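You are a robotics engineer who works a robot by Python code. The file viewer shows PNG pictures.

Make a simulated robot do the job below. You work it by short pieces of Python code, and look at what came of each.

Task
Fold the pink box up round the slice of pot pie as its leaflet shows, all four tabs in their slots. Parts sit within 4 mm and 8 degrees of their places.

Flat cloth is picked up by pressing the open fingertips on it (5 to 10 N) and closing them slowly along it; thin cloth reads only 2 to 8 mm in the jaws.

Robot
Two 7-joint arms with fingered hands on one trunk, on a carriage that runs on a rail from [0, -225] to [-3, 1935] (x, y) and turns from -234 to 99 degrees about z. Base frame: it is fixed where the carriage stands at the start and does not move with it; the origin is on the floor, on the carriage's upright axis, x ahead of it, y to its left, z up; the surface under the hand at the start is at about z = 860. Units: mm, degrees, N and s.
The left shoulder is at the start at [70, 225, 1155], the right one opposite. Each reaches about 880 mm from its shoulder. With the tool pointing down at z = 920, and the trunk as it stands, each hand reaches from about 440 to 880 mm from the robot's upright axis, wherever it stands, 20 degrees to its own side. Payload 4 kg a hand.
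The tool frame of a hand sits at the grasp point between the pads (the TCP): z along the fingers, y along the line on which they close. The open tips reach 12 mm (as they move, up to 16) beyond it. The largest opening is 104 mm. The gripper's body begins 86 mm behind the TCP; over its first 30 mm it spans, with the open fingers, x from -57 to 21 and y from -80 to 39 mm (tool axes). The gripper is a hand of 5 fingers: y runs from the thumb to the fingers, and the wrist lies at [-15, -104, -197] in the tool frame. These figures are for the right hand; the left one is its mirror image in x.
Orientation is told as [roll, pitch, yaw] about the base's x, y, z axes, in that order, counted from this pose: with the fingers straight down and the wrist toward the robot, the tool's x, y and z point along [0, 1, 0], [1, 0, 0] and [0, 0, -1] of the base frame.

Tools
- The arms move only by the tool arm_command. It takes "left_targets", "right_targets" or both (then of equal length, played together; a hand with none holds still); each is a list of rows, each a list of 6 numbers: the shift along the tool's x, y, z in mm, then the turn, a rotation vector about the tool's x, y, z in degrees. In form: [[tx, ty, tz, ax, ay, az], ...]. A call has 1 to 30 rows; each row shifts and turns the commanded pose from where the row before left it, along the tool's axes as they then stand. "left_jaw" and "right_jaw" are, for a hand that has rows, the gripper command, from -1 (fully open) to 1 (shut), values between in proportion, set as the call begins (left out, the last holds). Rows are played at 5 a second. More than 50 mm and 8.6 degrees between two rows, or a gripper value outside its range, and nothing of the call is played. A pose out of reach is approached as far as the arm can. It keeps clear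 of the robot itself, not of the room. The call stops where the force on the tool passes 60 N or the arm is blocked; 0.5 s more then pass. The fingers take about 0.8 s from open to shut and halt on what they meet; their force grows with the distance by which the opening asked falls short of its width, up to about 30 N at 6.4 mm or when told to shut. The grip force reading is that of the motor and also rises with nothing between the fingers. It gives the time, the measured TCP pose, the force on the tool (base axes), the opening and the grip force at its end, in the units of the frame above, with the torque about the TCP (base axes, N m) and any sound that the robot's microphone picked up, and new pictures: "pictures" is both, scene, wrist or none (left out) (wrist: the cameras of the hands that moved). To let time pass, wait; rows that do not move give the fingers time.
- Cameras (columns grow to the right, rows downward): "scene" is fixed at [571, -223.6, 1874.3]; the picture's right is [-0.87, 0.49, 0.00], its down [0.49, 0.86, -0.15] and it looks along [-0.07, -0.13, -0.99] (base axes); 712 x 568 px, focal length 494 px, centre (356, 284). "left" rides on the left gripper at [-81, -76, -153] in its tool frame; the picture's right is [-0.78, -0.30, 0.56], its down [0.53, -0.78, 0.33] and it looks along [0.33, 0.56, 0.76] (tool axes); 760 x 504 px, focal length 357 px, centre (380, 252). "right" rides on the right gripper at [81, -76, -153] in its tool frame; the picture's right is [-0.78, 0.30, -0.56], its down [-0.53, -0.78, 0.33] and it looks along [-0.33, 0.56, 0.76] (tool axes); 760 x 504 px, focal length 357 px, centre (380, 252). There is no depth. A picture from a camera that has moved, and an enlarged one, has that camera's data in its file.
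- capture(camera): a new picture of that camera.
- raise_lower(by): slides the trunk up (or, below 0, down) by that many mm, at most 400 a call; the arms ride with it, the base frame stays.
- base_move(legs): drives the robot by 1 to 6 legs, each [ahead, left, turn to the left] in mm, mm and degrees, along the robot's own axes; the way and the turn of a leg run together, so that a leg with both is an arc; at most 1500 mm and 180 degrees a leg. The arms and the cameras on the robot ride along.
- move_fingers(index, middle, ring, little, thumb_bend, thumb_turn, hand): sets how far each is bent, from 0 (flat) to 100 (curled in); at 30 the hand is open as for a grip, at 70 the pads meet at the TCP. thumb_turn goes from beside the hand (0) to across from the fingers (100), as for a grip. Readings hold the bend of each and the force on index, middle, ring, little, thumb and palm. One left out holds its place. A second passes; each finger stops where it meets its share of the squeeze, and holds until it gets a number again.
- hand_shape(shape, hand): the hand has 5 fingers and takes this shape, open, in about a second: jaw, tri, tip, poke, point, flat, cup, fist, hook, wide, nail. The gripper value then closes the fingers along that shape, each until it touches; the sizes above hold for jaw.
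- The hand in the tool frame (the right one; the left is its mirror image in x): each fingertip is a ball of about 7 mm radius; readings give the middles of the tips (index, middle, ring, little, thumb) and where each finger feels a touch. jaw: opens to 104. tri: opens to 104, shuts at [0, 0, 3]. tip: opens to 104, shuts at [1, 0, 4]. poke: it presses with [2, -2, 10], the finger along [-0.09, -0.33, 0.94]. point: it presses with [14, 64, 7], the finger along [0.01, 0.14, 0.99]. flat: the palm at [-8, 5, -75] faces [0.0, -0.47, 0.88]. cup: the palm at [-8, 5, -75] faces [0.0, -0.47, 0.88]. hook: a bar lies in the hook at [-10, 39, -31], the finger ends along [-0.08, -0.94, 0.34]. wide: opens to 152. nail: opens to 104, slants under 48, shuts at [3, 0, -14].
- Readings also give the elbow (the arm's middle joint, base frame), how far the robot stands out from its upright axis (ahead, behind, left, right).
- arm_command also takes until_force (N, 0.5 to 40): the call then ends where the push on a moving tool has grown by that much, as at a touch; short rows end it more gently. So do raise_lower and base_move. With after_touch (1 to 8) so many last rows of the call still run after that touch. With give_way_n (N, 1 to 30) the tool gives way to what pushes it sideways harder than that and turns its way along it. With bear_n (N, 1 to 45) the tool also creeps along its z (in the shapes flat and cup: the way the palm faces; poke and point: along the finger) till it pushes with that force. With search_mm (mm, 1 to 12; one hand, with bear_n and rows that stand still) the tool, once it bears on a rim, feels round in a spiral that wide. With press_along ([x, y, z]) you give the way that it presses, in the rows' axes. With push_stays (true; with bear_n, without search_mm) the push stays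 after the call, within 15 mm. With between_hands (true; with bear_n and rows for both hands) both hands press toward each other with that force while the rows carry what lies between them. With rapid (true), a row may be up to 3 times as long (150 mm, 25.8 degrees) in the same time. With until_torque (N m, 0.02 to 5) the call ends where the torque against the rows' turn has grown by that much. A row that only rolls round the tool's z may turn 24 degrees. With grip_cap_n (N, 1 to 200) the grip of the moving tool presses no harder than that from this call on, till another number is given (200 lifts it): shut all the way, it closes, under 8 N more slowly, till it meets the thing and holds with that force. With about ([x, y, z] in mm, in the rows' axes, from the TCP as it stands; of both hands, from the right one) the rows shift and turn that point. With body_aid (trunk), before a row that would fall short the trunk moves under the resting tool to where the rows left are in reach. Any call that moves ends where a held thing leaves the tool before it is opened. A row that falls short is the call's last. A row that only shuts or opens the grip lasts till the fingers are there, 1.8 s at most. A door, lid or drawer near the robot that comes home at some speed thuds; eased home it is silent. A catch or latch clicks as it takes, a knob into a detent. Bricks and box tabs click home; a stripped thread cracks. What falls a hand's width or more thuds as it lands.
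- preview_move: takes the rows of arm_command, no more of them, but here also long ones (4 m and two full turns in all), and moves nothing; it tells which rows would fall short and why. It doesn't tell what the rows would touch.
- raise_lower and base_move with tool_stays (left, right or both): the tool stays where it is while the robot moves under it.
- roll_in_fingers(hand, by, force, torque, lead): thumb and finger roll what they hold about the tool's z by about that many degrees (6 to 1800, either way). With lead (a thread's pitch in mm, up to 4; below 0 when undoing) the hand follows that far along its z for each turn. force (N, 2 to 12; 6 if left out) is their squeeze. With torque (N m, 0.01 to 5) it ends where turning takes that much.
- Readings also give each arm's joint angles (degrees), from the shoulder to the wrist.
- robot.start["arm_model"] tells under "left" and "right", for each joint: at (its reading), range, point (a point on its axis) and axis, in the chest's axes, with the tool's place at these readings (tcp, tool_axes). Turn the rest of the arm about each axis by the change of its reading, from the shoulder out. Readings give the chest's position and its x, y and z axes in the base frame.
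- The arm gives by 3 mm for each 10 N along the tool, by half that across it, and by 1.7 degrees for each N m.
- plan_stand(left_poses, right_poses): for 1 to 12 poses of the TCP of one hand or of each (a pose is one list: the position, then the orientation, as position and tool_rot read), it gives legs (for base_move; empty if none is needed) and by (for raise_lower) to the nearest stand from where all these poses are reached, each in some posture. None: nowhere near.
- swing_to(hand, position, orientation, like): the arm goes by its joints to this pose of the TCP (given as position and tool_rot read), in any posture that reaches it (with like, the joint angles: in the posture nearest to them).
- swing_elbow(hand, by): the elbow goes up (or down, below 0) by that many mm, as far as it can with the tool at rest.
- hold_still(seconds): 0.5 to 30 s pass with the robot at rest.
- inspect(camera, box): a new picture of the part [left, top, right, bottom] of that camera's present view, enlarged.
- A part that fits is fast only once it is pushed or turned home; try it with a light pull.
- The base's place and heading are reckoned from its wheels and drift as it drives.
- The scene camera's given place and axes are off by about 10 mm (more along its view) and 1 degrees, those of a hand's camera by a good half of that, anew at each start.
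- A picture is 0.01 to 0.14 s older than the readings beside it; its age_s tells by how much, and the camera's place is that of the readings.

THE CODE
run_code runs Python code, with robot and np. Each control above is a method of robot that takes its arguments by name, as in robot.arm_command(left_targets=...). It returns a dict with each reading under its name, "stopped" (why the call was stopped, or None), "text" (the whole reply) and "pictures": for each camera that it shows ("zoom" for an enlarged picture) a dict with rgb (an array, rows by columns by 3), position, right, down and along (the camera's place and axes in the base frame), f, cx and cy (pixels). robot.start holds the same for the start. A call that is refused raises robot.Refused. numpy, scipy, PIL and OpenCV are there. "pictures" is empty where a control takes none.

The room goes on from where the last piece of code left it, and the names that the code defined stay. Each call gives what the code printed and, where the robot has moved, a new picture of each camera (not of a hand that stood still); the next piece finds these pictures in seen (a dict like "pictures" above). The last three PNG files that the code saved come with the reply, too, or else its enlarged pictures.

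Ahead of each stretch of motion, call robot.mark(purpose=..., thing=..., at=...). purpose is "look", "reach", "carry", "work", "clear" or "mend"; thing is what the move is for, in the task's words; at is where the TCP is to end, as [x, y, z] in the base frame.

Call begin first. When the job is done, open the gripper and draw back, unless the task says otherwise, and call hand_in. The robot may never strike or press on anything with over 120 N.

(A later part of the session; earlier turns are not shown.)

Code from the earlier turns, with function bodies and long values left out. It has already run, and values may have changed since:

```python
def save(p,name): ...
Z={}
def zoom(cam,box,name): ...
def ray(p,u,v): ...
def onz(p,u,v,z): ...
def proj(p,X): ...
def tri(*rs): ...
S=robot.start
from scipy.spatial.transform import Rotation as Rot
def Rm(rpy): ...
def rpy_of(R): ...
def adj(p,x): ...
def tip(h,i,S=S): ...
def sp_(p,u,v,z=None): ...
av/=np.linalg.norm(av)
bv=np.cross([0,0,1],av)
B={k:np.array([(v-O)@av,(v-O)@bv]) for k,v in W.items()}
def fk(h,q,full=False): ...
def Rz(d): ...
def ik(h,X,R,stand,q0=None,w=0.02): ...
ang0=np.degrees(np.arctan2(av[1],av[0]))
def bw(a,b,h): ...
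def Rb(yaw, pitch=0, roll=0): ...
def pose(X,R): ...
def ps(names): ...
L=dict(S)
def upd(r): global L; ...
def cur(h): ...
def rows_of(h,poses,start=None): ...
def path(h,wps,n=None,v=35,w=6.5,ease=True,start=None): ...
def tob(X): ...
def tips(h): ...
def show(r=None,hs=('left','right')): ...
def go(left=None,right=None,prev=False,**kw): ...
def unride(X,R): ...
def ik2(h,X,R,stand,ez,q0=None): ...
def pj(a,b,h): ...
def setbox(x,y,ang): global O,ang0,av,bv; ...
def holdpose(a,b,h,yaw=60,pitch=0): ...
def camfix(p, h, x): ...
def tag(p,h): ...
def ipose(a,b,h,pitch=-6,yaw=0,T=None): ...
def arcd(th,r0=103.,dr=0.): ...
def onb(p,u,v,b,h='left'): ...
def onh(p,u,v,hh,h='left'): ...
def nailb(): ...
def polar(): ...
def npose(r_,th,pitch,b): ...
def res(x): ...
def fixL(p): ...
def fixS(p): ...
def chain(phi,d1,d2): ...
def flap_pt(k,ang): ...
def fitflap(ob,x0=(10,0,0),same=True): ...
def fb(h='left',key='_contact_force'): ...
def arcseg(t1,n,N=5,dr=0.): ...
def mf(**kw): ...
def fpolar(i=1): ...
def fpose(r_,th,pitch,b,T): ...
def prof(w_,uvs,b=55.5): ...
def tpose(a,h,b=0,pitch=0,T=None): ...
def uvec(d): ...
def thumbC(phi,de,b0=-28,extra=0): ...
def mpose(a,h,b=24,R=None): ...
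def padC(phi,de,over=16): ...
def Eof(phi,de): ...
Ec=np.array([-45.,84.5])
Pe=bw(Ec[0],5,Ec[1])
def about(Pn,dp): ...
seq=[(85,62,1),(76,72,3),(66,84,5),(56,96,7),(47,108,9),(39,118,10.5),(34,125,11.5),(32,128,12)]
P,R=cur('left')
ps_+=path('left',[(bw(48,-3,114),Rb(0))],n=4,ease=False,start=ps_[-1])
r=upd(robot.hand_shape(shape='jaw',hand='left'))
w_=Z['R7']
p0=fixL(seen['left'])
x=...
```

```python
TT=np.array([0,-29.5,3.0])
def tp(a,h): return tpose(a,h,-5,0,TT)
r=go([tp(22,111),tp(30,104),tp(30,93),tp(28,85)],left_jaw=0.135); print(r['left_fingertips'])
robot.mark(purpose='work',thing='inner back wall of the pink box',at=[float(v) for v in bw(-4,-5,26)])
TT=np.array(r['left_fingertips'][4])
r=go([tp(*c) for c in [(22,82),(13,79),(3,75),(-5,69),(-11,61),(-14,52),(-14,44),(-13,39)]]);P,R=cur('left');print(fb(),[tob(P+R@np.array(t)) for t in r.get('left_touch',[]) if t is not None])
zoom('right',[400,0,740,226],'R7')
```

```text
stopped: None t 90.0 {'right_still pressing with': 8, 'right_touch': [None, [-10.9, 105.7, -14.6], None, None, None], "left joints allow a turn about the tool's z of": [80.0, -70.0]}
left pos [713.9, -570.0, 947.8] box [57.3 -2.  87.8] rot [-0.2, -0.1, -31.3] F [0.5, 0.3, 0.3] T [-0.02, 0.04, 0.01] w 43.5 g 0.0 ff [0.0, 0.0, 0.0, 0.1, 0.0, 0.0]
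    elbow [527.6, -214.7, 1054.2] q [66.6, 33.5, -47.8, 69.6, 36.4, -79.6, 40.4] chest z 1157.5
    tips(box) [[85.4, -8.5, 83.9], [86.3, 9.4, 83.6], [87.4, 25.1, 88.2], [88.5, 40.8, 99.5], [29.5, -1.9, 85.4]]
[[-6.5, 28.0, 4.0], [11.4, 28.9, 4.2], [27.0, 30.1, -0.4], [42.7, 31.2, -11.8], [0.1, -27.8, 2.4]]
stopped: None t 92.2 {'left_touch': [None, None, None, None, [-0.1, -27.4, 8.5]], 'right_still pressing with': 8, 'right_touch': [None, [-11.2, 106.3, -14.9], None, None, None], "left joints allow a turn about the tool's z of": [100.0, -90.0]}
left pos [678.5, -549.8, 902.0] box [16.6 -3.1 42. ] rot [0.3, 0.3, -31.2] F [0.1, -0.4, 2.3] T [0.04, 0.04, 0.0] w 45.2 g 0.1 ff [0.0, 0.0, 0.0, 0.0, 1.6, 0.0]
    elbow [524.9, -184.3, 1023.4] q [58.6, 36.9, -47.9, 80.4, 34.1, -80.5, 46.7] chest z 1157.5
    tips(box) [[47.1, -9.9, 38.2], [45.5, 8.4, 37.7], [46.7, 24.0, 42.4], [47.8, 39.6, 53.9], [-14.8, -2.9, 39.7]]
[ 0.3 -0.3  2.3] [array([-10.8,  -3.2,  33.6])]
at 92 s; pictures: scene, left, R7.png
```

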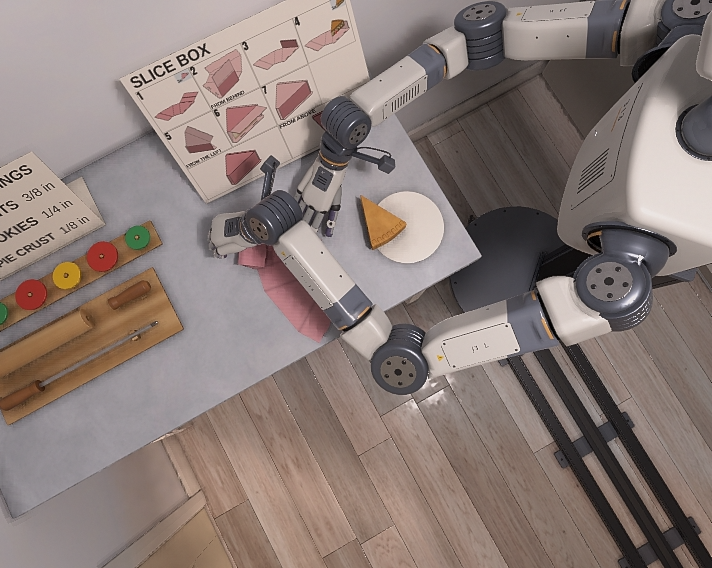

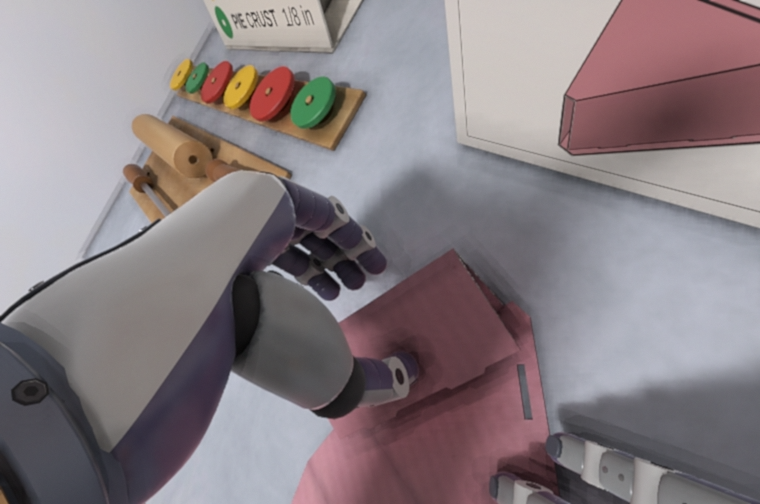

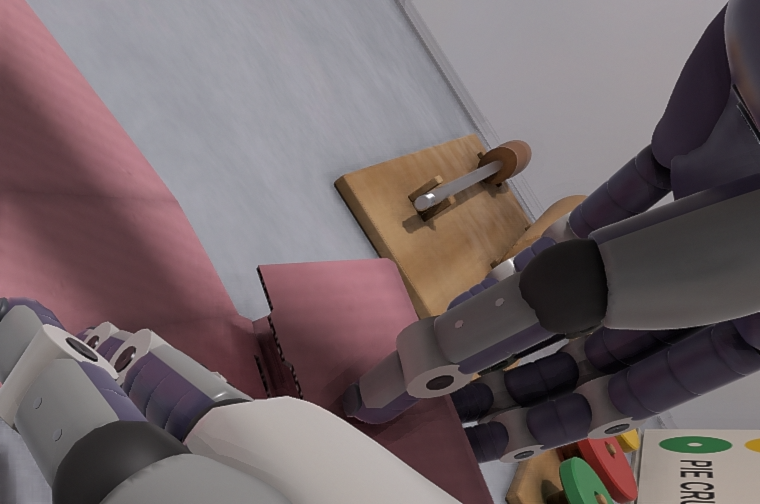

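```python
w_=Z['R7']
prof(w_,[(395,264),(385,258),(258,266)])
p0=fixL(seen['left'])
x=fitflap([('endR',p0,517,350),('c2R',p0,452,251),('hingeR',p0,514,304),('baseC',p0,529,314),('flapR0',p0,507,307),('endL',w_,258,266),('c2L',w_,385,258)],x0=(60,80,70),same=False)
print(chain(x[3],x[4],x[5]),L['left_fingertips'])
```

```text
[[22.9, 49.8], [15.8, 49.8], [-25.8, 25.5]]
len [ 7.2 48.1] ang [180.3 210.3]
shift [-1.2 -1.   0.6] angles [65.3 75.7 67.7] rms 0.93
[array([0. , 1.5]), array([20.6, 46.1]), array([15.2, 50.4]), array([-26.6,  27.6])] [[-6.9, 30.5, 3.6], [11.4, 28.9, 4.2], [27.0, 30.1, -0.4], [42.7, 31.2, -11.8], [0.2, -31.4, 2.5]]
at 92 s; pictures: none, as the robot has not moved
```

```python
def jv(w): return float(1-2*w/104)
def tc(a,h,b=-3): return (bw(a,b,h),Rb(0))
def touches(h='left'):
    P,R=cur(h);return [None if t is None else tob(P+R@np.array(t)).round(1).tolist() for t in (last.get(h+'_touch') or [])]
last=r=go([tc(10,38),tc(6,34)],left_jaw=jv(30));print(fb(),touches())
last=r=go([tc(4,29),tc(3,26),tc(3,26)],left_jaw=1,grip_cap_n=12);print(fb(),touches()); show(None,['right'])
zoom('right',[400,0,740,226],'R7')
```

```text
stopped: None t 93.0 {'left_touch': [None, None, None, [42.9, 19.1, -10.5], [0.3, -22.1, 8.4]], 'right_still pressing with': 8, 'right_touch': [None, [-9.5, 106.1, -15.4], None, None, None], "left joints allow a turn about the tool's z of": [110.0, -100.0]}
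left pos [668.3, -544.9, 891.9] box [ 5.3 -4.2 31.9] rot [-0.1, -0.1, -31.2] F [0.1, 0.2, 1.1] T [0.03, 0.0, -0.05] w 38.0 g 4.9 ff [0.0, 0.1, 0.0, 0.9, 1.3, 0.0]
    elbow [520.2, -174.2, 1016.3] q [56.5, 38.1, -47.8, 83.5, 33.4, -80.2, 48.6] chest z 1157.5
    tips(box) [[29.4, -10.2, 30.1], [27.1, 6.8, 28.9], [26.0, 22.9, 31.7], [28.8, 38.5, 43.9], [-20.1, -4.2, 29.9]]
[-0.   0.2  1.1] [None, None, None, [24.3, 38.8, 42.4], [-16.7, -3.9, 23.5]]
stopped: None t 94.2 {'left_touch': [None, None, [28.5, 12.1, -2.0], None, [-1.1, -12.4, 7.4]], 'right_still pressing with': 8, 'right_touch': [None, [-10.4, 105.7, -14.8], None, None, None], "left joints allow a turn about the tool's z of": [110.0, -100.0]}
left pos [666.2, -543.5, 887.1] box [ 2.8 -4.1 27.1] rot [-0.2, -0.2, -31.3] F [-0.2, -0.5, 0.1] T [0.0, 0.02, -0.03] w 23.3 g 8.1 ff [0.1, 0.1, 1.2, 0.0, 1.7, 0.0]
    elbow [518.5, -168.4, 1014.0] q [55.7, 38.4, -47.8, 84.1, 33.1, -79.7, 49.0] chest z 1157.5
    tips(box) [[18.5, -10.1, 23.3], [19.0, 6.5, 23.9], [18.8, 23.3, 26.6], [25.0, 39.0, 39.2], [-14.7, -5.4, 24.2]]
[ 0.1 -0.5  0.1] [None, None, [14.9, 24.4, 29.0], None, [-9.6, -5.2, 19.7]]
right pos [492.0, -534.0, 844.2] box [-151.   -86.5  -15.8] rot [-0.2, -1.9, 28.8] F [-0.8, -0.2, 7.6] T [0.32, -0.76, 0.06] w 0.0 g 0.1 ff [0.0, 7.9, 0.0, 0.0, 0.0, 0.1]
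    elbow [87.4, -638.7, 1008.2] q [63.0, 1.0, -68.4, 67.4, 70.2, -60.5, -21.7] chest z 1157.5
    tips(box) [[-114.5, 2.2, 12.8], [-89.5, -0.5, 8.0], [-74.9, -17.4, 10.7], [-68.4, -51.4, 20.4], [-158.3, -19.6, 32.7]]
at 94 s; pictures: scene, left, R7.png
```

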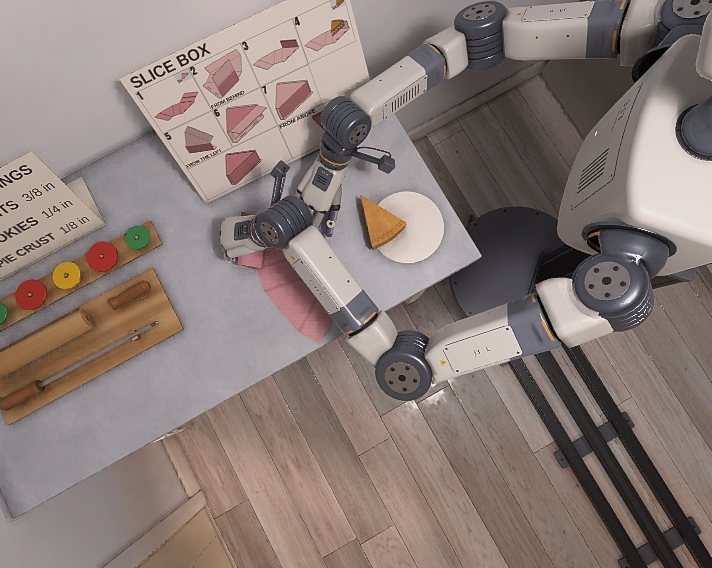

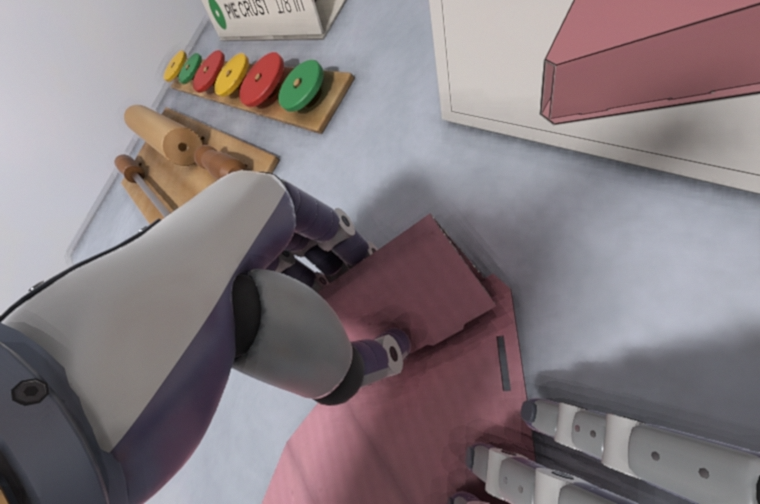

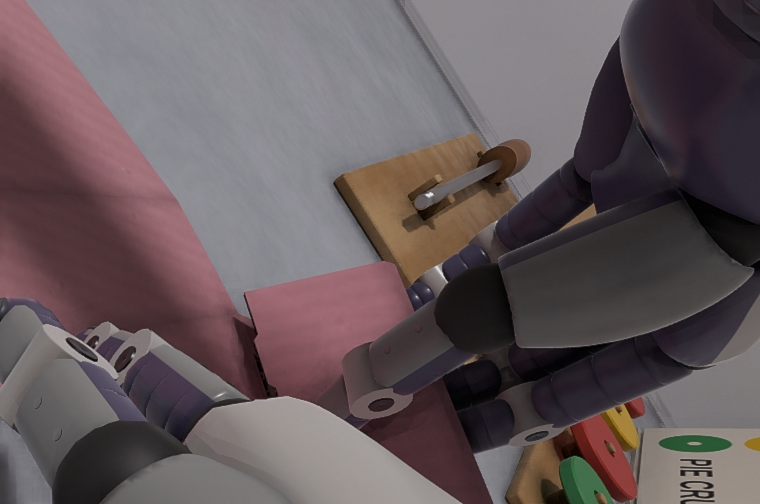

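```python
last=r=go([tc(3,25),tc(3,25),tc(3,25),tc(3,25)]);print(fb(),touches())
zoom('right',[400,0,740,226],'R6b')
print(r['text'][-300:])
```

```text
stopped: None t 96.2 {'left_mean force': [1.55, -2.75, 2.19], 'left_touch': [[-6.3, 7.0, 1.6], [10.5, 6.7, 2.0], [27.0, 7.5, -2.3], None, [-1.0, -6.0, 4.2]], 'right_mean force': [0.6, 0.64, 7.73], 'right_still pressing with': 8, 'right_touch': [None, [-10.6, 106.0, -14.4], None, None, None], "left joints allow a turn about the tool's z of": [110.0, -100.0]}
left pos [667.6, -542.7, 887.0] box [ 3.6 -2.7 27. ] rot [0.2, 0.3, -31.4] F [2.0, -3.0, 2.5] T [-0.03, 0.06, -0.03] w 12.5 g 11.9 ff [5.5, 4.3, 1.6, 0.0, 9.0, 0.0]
    elbow [520.2, -171.1, 1012.9] q [56.0, 38.2, -47.9, 83.6, 33.4, -80.0, 48.4] chest z 1157.5
    tips(box) [[14.6, -8.1, 23.6], [14.1, 8.3, 22.7], [17.1, 25.0, 26.6], [23.0, 40.6, 39.0], [-7.0, -3.4, 26.8]]
[ 3.3 -1.5  2.5] [[10.6, -9.0, 25.3], [10.3, 7.8, 25.0], [11.2, 24.3, 29.4], None, [-2.4, -3.7, 22.8]]
rn about the tool's z of: [110.0, -100.0]
trunk travel left (down, up): [-651.0, 289.0]
robot x, y, heading: [1.0, -213.7, -49.0]
stands out: [732.0, 1880.0, 1642.0, 289.0]
chest position: [0.3, -215.9, 1157.5]
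chest axes: [[0.6532, -0.7572, 0.0009], [0.7572, 0.6532, 0.0006], [-0.0011, 0.0002, 1.0]]
at 96 s; pictures: scene, left, R6b.png
```

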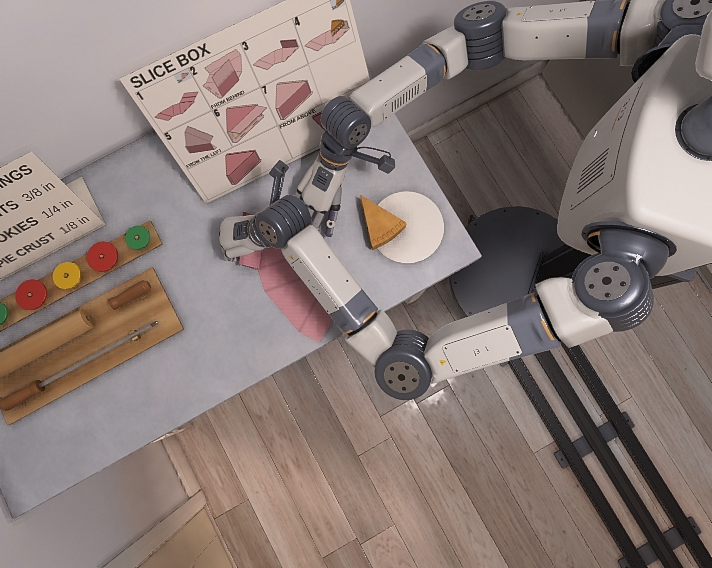

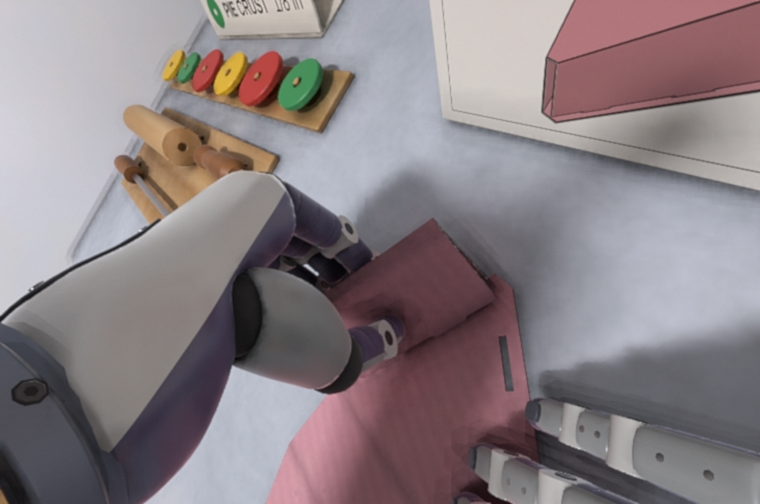

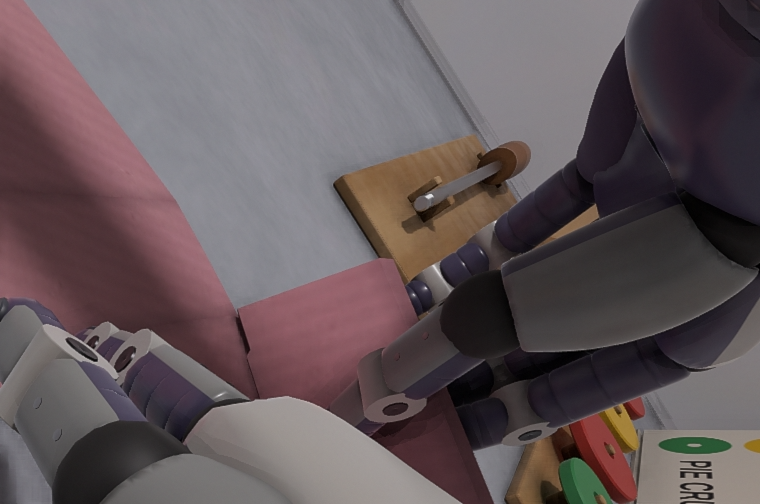

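```python
w_=Z['R6b']
prof(w_,[(396,262),(384,258),(238,308)])
p=fixL(zoom('left',[380,190,560,330],'L8'));zoom('right',[485,95,605,175],'R7')
p0=fixL(seen['left'])
x=fitflap([('endR',p0,494,302),('c2R',p0,432,219),('hingeR',p0,497,274),('baseC',p0,513,288),('endL',w_,238,308),('c2L',w_,384,258)],x0=(60,80,80),same=False)
print(chain(x[3],x[4],x[5]))
```

```text
[[22.5, 49.3], [15.8, 48.3], [-11.7, 5.8]]
len [ 6.8 50.6] ang [188.2 237.1]
shift [-1.  -1.4  0.7] angles [64.2 98.3 69.4] rms 0.95
[array([0. , 1.5]), array([21.4, 45.7]), array([14.8, 47.8]), array([-14.6,  10.3])]
at 96 s; pictures: L8.png, R7.png
```

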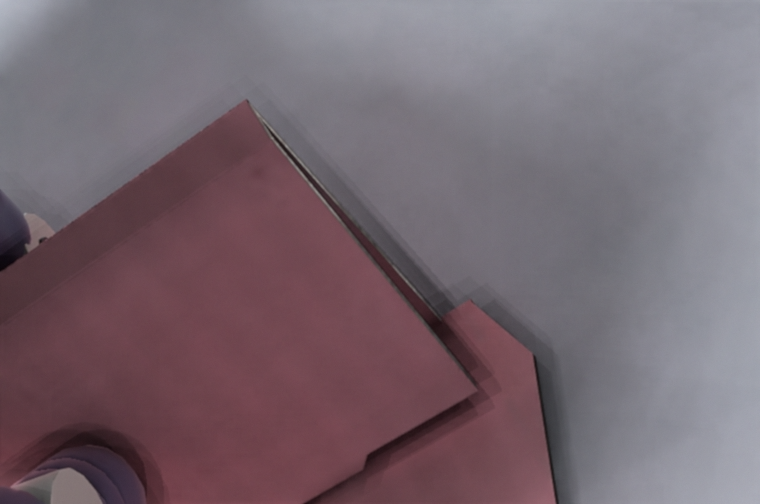

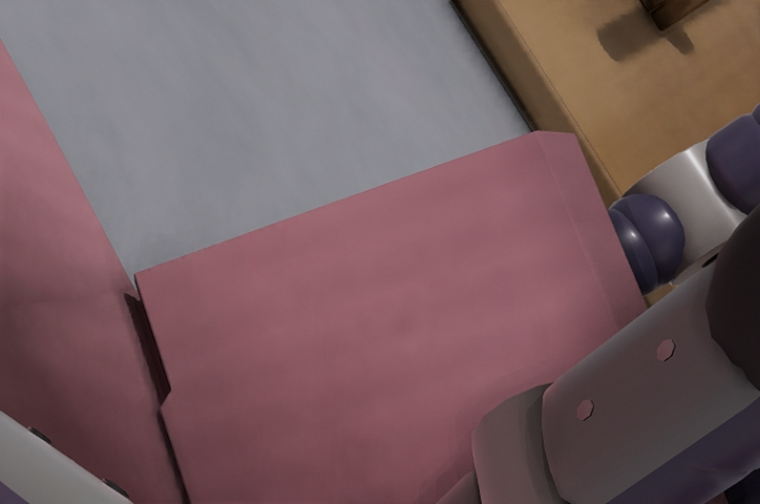

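```python
def extra(r): print({k:v for k,v in r.items() if k not in S and k not in('pictures',) and 'allow' not in k and 'touch' not in k})
P,R=cur('left')
last=r=go([(P-av*d+np.array([0,0,h]),R) for d,h in [(1.5,0),(3.5,0),(5.5,0),(7,0),(7.5,0),(7.5,0)]],grip_cap_n=20);print(fb(),touches()); show(None,['right'])
p=fixL(zoom('left',[380,190,560,330],'L8'));zoom('right',[485,75,625,168],'R7')
```

```text
stopped: None t 97.8 {'left_touch': [[-5.6, 6.7, 2.1], [11.9, 6.7, 3.2], [27.5, 8.2, -2.5], None, [-0.8, -5.0, 4.6]], 'right_still pressing with': 8, 'right_touch': [None, [-9.0, 104.7, -14.2], None, None, None], "left joints allow a turn about the tool's z of": [110.0, -100.0]}
left pos [663.8, -537.7, 887.4] box [-2.2 -0.4 27.4] rot [0.2, 0.0, -31.3] F [7.1, -3.6, 2.9] T [0.0, 0.06, -0.08] w 9.8 g 19.8 ff [10.3, 7.3, 3.2, 0.0, 15.3, 0.1]
    elbow [524.8, -165.7, 1013.2] q [56.4, 39.5, -49.1, 85.4, 34.1, -80.3, 49.8] chest z 1155.5
    tips(box) [[8.6, -6.5, 23.8], [8.3, 10.6, 23.1], [9.7, 27.0, 27.9], [14.5, 41.8, 39.8], [-10.9, -1.3, 25.1]]
[7.9 0.6 2.9] [[4.5, -6.0, 25.3], [4.5, 11.5, 24.2], [6.0, 27.1, 30.0], None, [-7.2, -1.2, 22.8]]
right pos [492.6, -533.4, 843.9] box [-150.8  -85.6  -16.1] rot [-0.2, -2.0, 29.1] F [-2.6, 1.1, 8.6] T [0.39, -0.9, 0.24] w 0.0 g 0.1 ff [0.0, 8.8, 0.1, 0.0, 0.1, 0.1]
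    elbow [84.0, -641.2, 1008.0] q [63.0, 1.2, -68.2, 67.8, 70.4, -60.6, -21.9] chest z 1155.5
    tips(box) [[-114.8, 3.2, 12.7], [-90.7, -0.4, 5.3], [-75.1, -16.2, 10.5], [-68.6, -50.2, 19.6], [-158.5, -18.9, 32.5]]
at 98 s; pictures: scene, left, L8.png, R7.png
```

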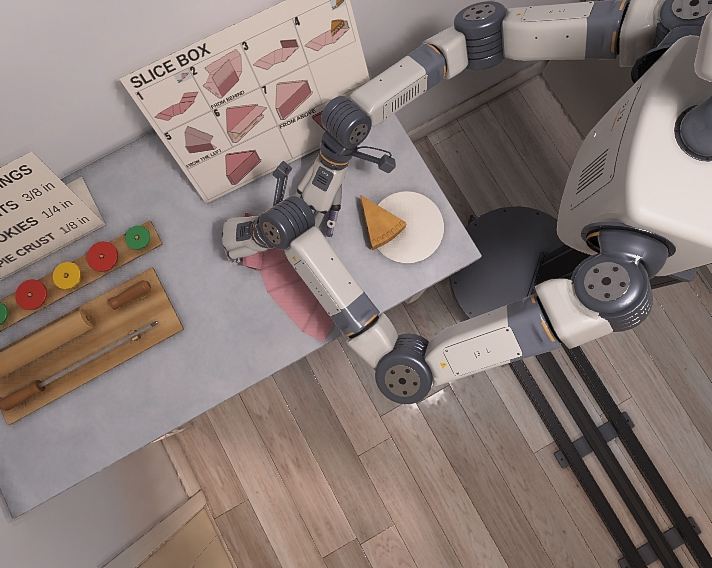

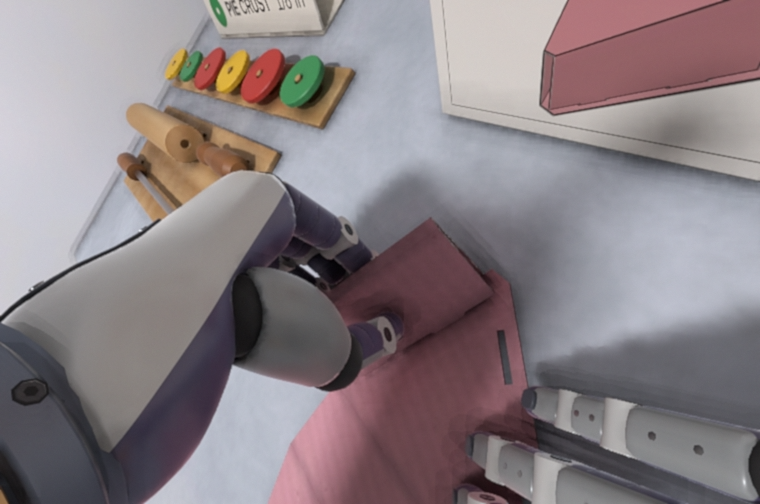

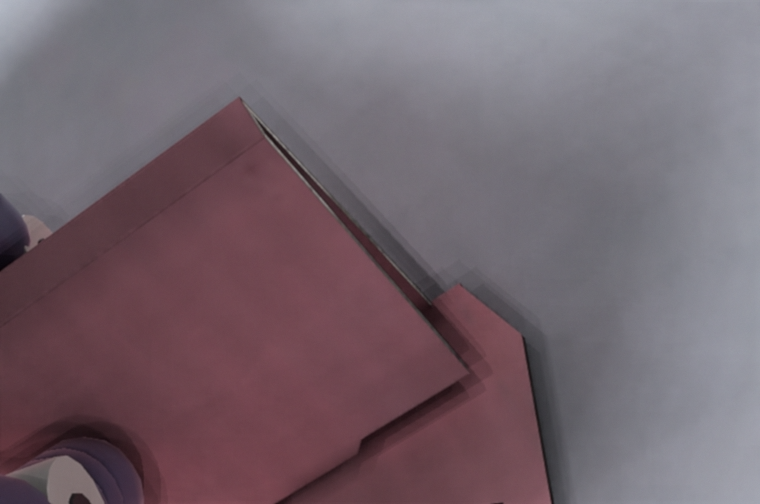

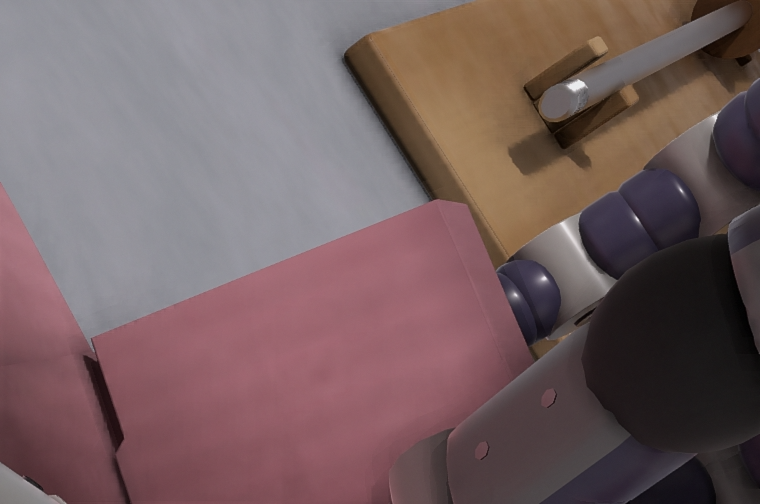

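```python
p=fixL(Z['L8']);w_=Z['R7'];p0=fixL(seen['left'])
for uv in [(463,283),(523,337),(434,304)]: print(tob(onz(p,*uv,862)))
for uv in [(497,331),(505,330),(512,383),(504,384)]: print(tob(onz(p0,*uv,862)))
print(B['hingeR'],B['baseC'],B['s3a'],B['s3b'],B['s3c'])
prof(w_,[(468,205),(439,199),(92,339)]);print(onb(w_,82,353,55.5,'right'))
x=fitflap([('endR',p,469,371),('c2R',p,263,135),('c1R',p,241,97),('hingeR',p,463,283),('baseC',p,523,337),('s3a',p0,505,330),('s3c',p0,512,383),('endL',w_,92,339),('c2L',w_,439,199),('c1L',w_,468,205)],x0=(60,80,80),same=False)
print(chain(x[3],x[4],x[5]))
```

```text
[ -2.3 -58.6   2. ]
[-13.8 -61.9   2. ]
[ -2.8 -53.6   2. ]
[-31.4 -45.1   2. ]
[-32.7 -48.7   2. ]
[-55.1 -39.9   2. ]
[-54.  -36.4   2. ]
[ -0.4 -60.4] [-13.  -63.5] [-30.4 -49.8] [-29.2 -46. ] [-53.6 -40.5]
[[7.0, 53.4], [1.5, 52.0], [-20.4, 8.4]]
len [ 5.7 48.8] ang [194.1 243.4]
[-19.   55.5   5.4]
shift [-2.   1.8  1. ] angles [74.  92.2 76.1] rms 0.71
[array([0. , 1.5]), array([13.5, 48.7]), array([ 6.8, 50.3]), array([-15.3,   8.2])]
at 98 s; pictures: none, as the robot has not moved
```

```python
o_=bw(-2.5,1.5,0);setbox(o_[0],o_[1],ang0+1.0)
robot.mark(purpose='mend',thing='back wall of the pink box',at=[float(v) for v in bw(14,-2,26)])
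print(tob(cur('left')[0]))
ps_=[(bw(a,-2,h),Rb(0,pi)) for a,h,pi in [(3,27.3,-2),(7,27.2,-6),(11,26.7,-10),(14,26,-13),(15,25.5,-14),(15,25.5,-14),(15,25.5,-14)]]
last=r=go(ps_,grip_cap_n=10);print(fb(),touches()); show(None,['right'])
p=fixL(zoom('left',[380,200,580,360],'L8'));zoom('right',[485,85,625,178],'R7')
```

```text
[ 0.2 -1.9 27.4]
stopped: None t 99.5 {'left_mean force': [1.32, 0.87, 2.31], 'left_touch': [[-5.0, 3.9, 0.6], [10.2, 4.5, 0.8], [28.2, 4.7, -1.5], None, [-0.4, -6.4, 4.6]], 'right_mean force': [-2.84, 1.12, 7.6], 'right_still pressing with': 8, 'right_touch': [None, [-11.8, 105.5, -15.2], None, None, None], "left joints allow a turn about the tool's z of": [80.0, -70.0]}
left pos [672.2, -545.5, 883.3] box [11.4 -4.4 23.3] rot [-0.2, 14.6, -30.4] F [1.2, 1.4, 3.5] T [0.03, 0.06, -0.06] w 11.1 g 9.6 ff [3.2, 3.1, 0.9, 0.0, 8.2, 0.0]
    elbow [518.6, -214.8, 1037.5] q [63.3, 32.4, -48.1, 66.8, 43.8, -86.3, 39.7] chest z 1155.5
    tips(box) [[19.5, -10.7, 18.3], [19.3, 5.6, 17.5], [21.0, 23.8, 19.3], [29.7, 37.6, 30.9], [0.3, -5.5, 24.2]]
[0.3 1.8 3.5] [[15.0, -9.4, 21.8], [15.6, 5.8, 21.4], [16.4, 23.8, 23.5], None, [4.1, -4.8, 20.5]]
right pos [488.7, -534.3, 843.0] box [-152.7  -87.3  -17. ] rot [-0.2, -1.6, 29.1] F [-1.9, 0.5, 7.6] T [0.3, -0.8, 0.2] w 0.0 g 0.2 ff [0.0, 7.3, 0.0, 0.0, 0.0, 0.1]
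    elbow [85.6, -642.7, 1008.3] q [63.1, 1.1, -68.3, 67.8, 70.3, -60.8, -21.8] chest z 1155.5
    tips(box) [[-115.0, 1.1, 11.1], [-89.8, -1.8, 5.9], [-75.7, -19.1, 9.0], [-68.8, -51.7, 18.1], [-159.0, -20.1, 31.2]]
at 100 s; pictures: scene, left, L8.png, R7.png
```

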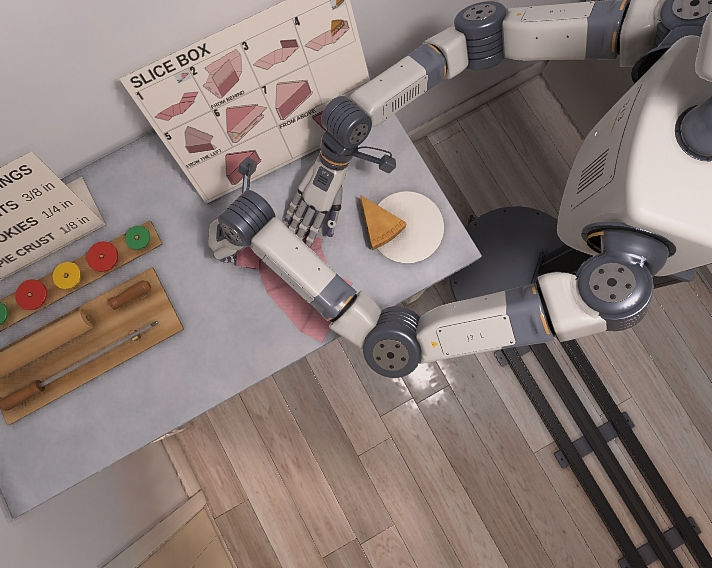

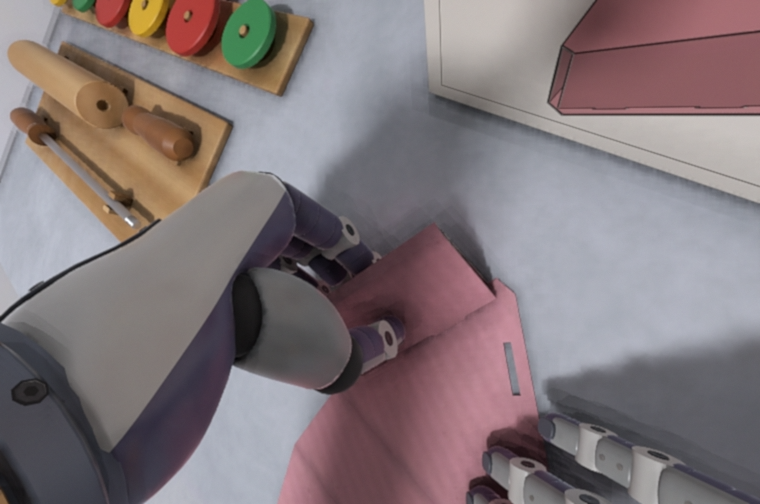

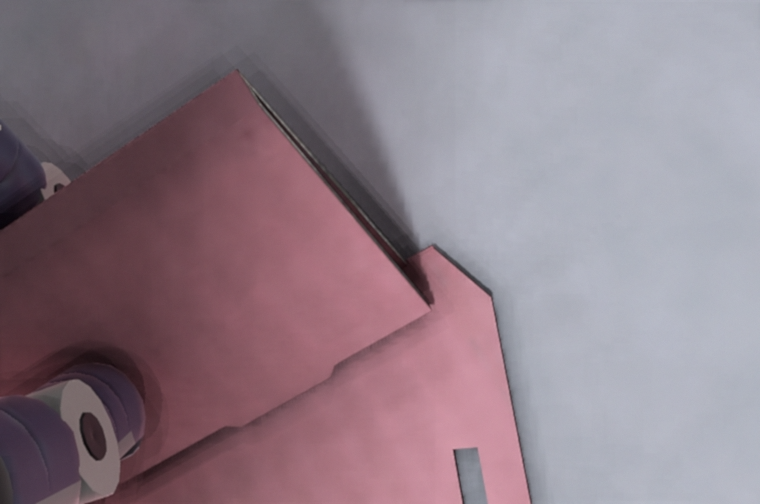

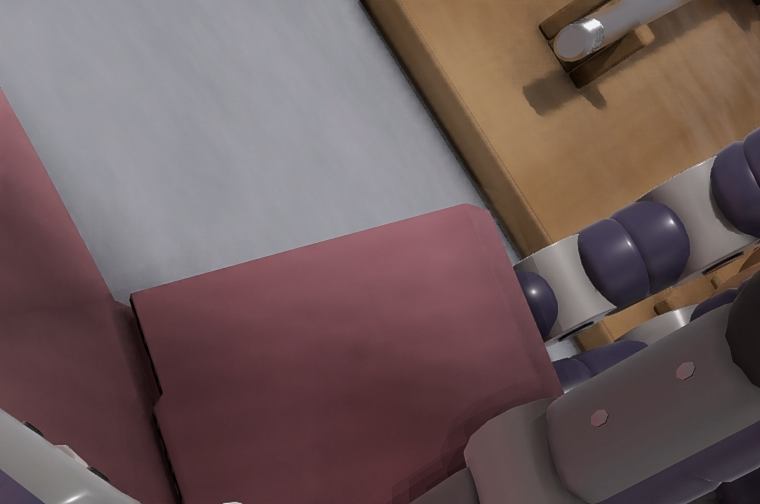

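```python
p=fixL(Z['L8']);w_=Z['R7']
for uv in [(433,245),(492,293),(408,259),(455,449),(479,447)]: print(tob(onz(p,*uv,862)))
prof(w_,[(488,210),(466,204),(133,293)]);print(onb(w_,113,301,55.5,'right'),onb(w_,158,399,35,'right'))
x=fitflap([('endR',p,434,310),('c1R',p,237,70),('hingeR',p,433,245),('baseC',p,492,293),('s3a',p,479,447),('s3b',p,455,449),('endL',w_,133,293),('c2L',w_,466,204),('c1L',w_,488,210),('sideB',w_,113,301)],x0=(60,80,80),same=False)
print(chain(x[3],x[4],x[5]))
print(tri(ray(p,434,310),ray(p,434,310)) if 0 else '', tob(p['position']))
```

```text
[ -1.1 -60.6   2. ]
[-12.2 -64.4   2. ]
[ -1.  -56.1   2. ]
[-30.1 -46.7   2. ]
[-31.4 -50.1   2. ]
[[29.8, 44.1], [24.7, 43.3], [-7.6, 6.5]]
len [ 5.2 49. ] ang [189.4 228.7]
[-9.  55.5  3.7] [-11.1  35.    6.8]
shift [ 0.8 -0.5 -0.9] angles [ 57.2 112.7  60.8] rms 0.58
[array([0. , 1.5]), array([26.6, 42.8]), array([19.8, 44. ]), array([-10.4,   7.2])]
 [-27.8 -83.  190.5]
at 100 s; pictures: none, as the robot has not moved
```

```python
def roll_about(Pc,dp,shift=np.zeros(3),P=None,R=None):
    if P is None: P,R=cur('left')
    Q=Rot.from_rotvec(-bv*np.radians(dp)).as_matrix(); return Pc+shift+Q@(P-Pc),Q@R
Pc=bw(10,-4,21)
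ps_=[roll_about(Pc,-d,np.array([0,0,h])+av*a) for d,h,a in [(2,0.3,0.3),(5,0.7,0.7),(8,1,1),(11,1.3,1.3),(12,1.5,1.5),(12,1.5,1.5),(12,1.5,1.5)]]
last=r=go(ps_,grip_cap_n=16);print(fb(),touches()); show(None,['right'])
p=fixL(zoom('left',[380,200,580,360],'L8'));zoom('right',[485,85,625,178],'R7')
```

```text
stopped: None t 102.0 {'left_mean force': [0.17, 0.58, 0.04], 'left_touch': [[-6.2, 3.1, 2.1], [12.2, 2.6, 2.0], [27.2, 3.4, -1.3], None, [-0.8, -5.8, 3.2]], 'right_mean force': [-2.53, 0.89, 8.18], 'right_still pressing with': 8, 'right_touch': [None, [-11.1, 106.3, -15.1], None, None, None], "left joints allow a turn about the tool's z of": [50.0, -40.0]}
left pos [675.4, -545.4, 883.9] box [14.1 -2.7 23.9] rot [-0.2, 26.4, -30.4] F [0.4, 0.4, -0.4] T [-0.01, 0.0, -0.07] w 8.0 g 15.8 ff [6.0, 5.1, 1.5, 0.0, 10.3, 0.0]
    elbow [514.5, -260.9, 1061.4] q [69.8, 25.8, -47.7, 48.3, 48.7, -91.3, 30.5] chest z 1155.5
    tips(box) [[19.1, -8.7, 19.3], [19.2, 9.3, 17.2], [21.7, 25.0, 20.5], [31.0, 39.0, 28.6], [3.4, -3.8, 27.1]]
[ 0.1  0.5 -0.4] [[16.0, -8.9, 20.7], [15.6, 9.5, 20.9], [17.8, 24.5, 23.5], None, [7.5, -3.5, 23.6]]
right pos [490.2, -534.3, 843.7] box [-151.4  -86.5  -16.3] rot [-0.2, -1.8, 29.0] F [-2.3, -0.1, 8.4] T [0.34, -0.85, 0.18] w 0.0 g 0.1 ff [0.0, 8.3, 0.0, 0.1, 0.0, 0.1]
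    elbow [85.0, -640.0, 1004.6] q [63.0, 1.2, -68.3, 67.9, 70.3, -60.7, -21.7] chest z 1155.5
    tips(box) [[-113.6, 1.7, 12.2], [-88.4, -1.2, 7.0], [-74.3, -18.5, 10.0], [-67.9, -53.0, 19.2], [-157.7, -19.5, 32.1]]
at 102 s; pictures: scene, left, L8.png, R7.png
```

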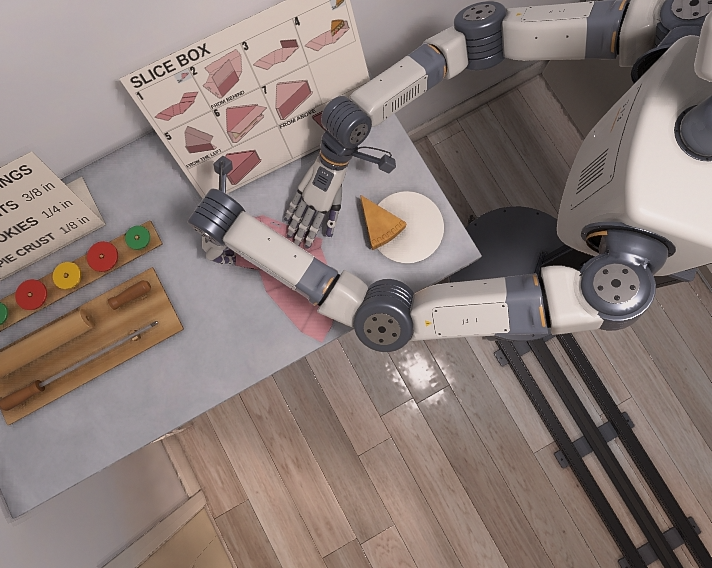

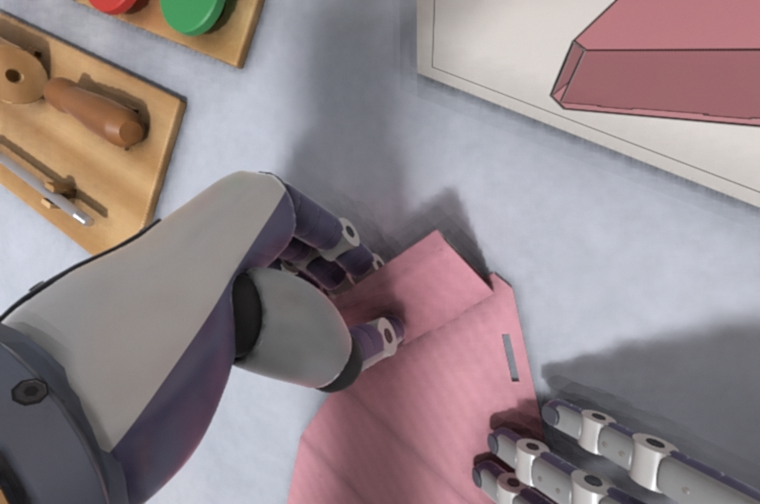

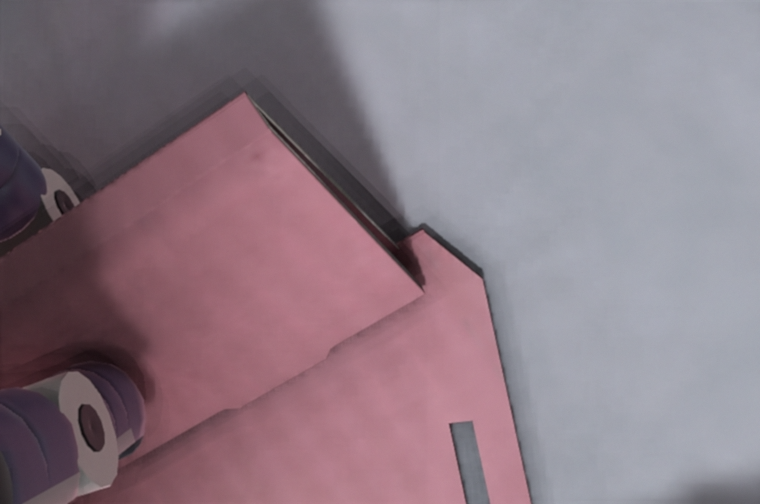

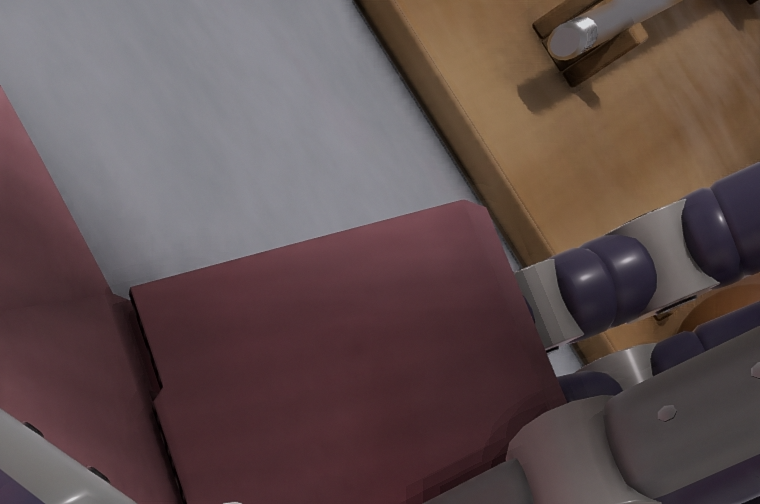

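```python
p=fixL(Z['L8']);w_=Z['R7']
print(tob(p['position']))
for uv in [(420,229),(483,278),(450,423),(472,421)]: print(tob(onz(p,*uv,862)))
for uv in [(240,409),(326,358),(425,292)]: print('tab',tob(onz(p,*uv,862)),tob(onz(p,*uv,865)))
prof(w_,[(486,207),(466,199),(131,288)]);print(onb(w_,113,294,56.2,'right'),onb(w_,154,401,34.8,'right'),onb(w_,162,388,36.5,'right'))
zoom('left',[420,255,546,339],'L9');zoom('right',[470,125,550,178],'R9')
```

```text
[  9.  -84.1 196. ]
[ -0.4 -61.3   2. ]
[-12.3 -65.3   2. ]
[-30.  -47.8   2. ]
[-31.3 -51.1   2. ]
tab [-11.4 -17.9   2. ] [-11.1 -18.9   5. ]
tab [-11. -36.   2.] [-10.7 -36.8   5. ]
tab [ -9.7 -56.3   2. ] [ -9.4 -56.7   5. ]
[[30.2, 44.6], [25.0, 44.2], [-7.8, 7.4]]
len [ 5.3 49.3] ang [184.8 228.3]
[-8.3 56.2  4.6] [-10.3  34.8   6.5] [-9.4 36.5  7.9]
at 102 s; pictures: L9.png, R9.png
```

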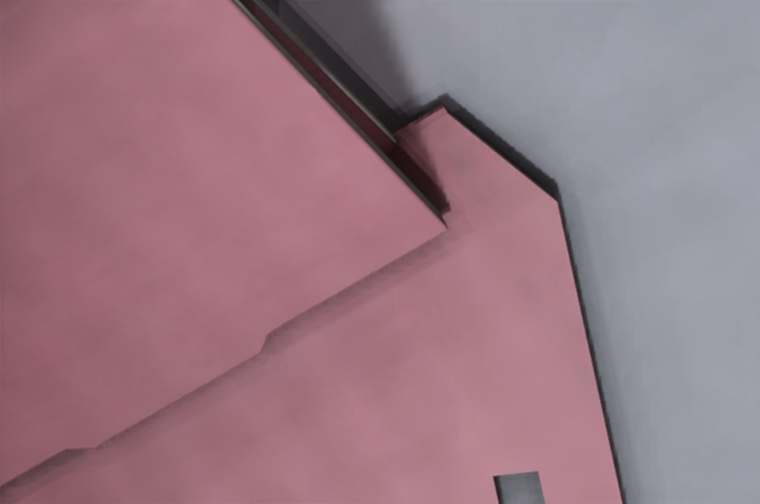

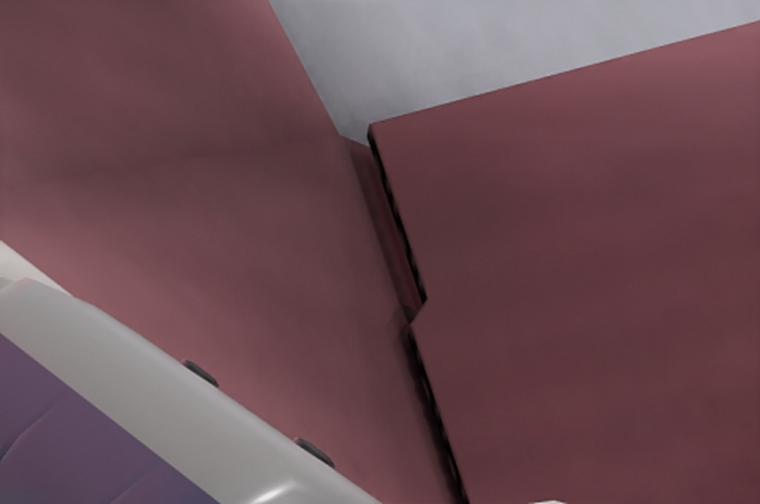

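```python
P,R=cur('left')
def wallshift(pc,d):
    v=np.array(pc)-[0,1.5];t=np.radians(d);w=np.array([v[0]*np.cos(t)-v[1]*np.sin(t),v[0]*np.sin(t)+v[1]*np.cos(t)])-v;return av*w[0]+np.array([0,0,w[1]])
ps_=[(P+wallshift((11.7,22.3),-d),R) for d in [3,7,11,15,17,17,17]]
last=r=go(ps_);print(fb(),touches()); extra(r)
p=fixL(zoom('left',[420,255,546,339],'L9'));zoom('right',[470,110,610,203],'R9')
```

```text
stopped: None t 104.0 {'left_mean force': [-1.7, 1.87, 0.73], 'left_touch': [[-4.4, 1.9, 1.7], [10.7, 2.3, 1.4], [26.6, 3.2, -1.2], [42.4, 7.0, -14.6], [-0.6, -6.4, 3.7]], 'right_mean force': [-0.6, -0.01, 7.65], 'right_still pressing with': 8, 'right_touch': [None, [-10.9, 105.7, -15.4], None, None, None], "left joints allow a turn about the tool's z of": [50.0, -40.0]}
left pos [679.6, -548.9, 882.0] box [19.5 -3.6 22. ] rot [-0.4, 26.5, -30.5] F [-1.8, 2.1, 1.0] T [-0.02, 0.14, -0.06] w 4.1 g 15.9 ff [4.7, 4.6, 1.7, 0.7, 14.2, 0.0]
    elbow [511.5, -267.7, 1065.4] q [70.5, 24.7, -47.8, 45.2, 48.5, -90.2, 29.2] chest z 1155.5
    tips(box) [[24.0, -8.2, 15.8], [24.2, 7.1, 15.9], [26.6, 22.8, 18.1], [36.0, 39.1, 27.4], [8.6, -4.4, 24.3]]
[-2.6  0.9  1. ] [[20.5, -8.0, 19.7], [21.0, 7.1, 19.7], [22.9, 23.0, 21.5], [32.3, 38.9, 31.7], [12.1, -4.2, 21.5]]
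{'left_mean force': [-1.7, 1.87, 0.73], 'right_mean force': [-0.6, -0.01, 7.65], 'right_still pressing with': 8}
at 104 s; pictures: scene, left, L9.png, R9.png
```

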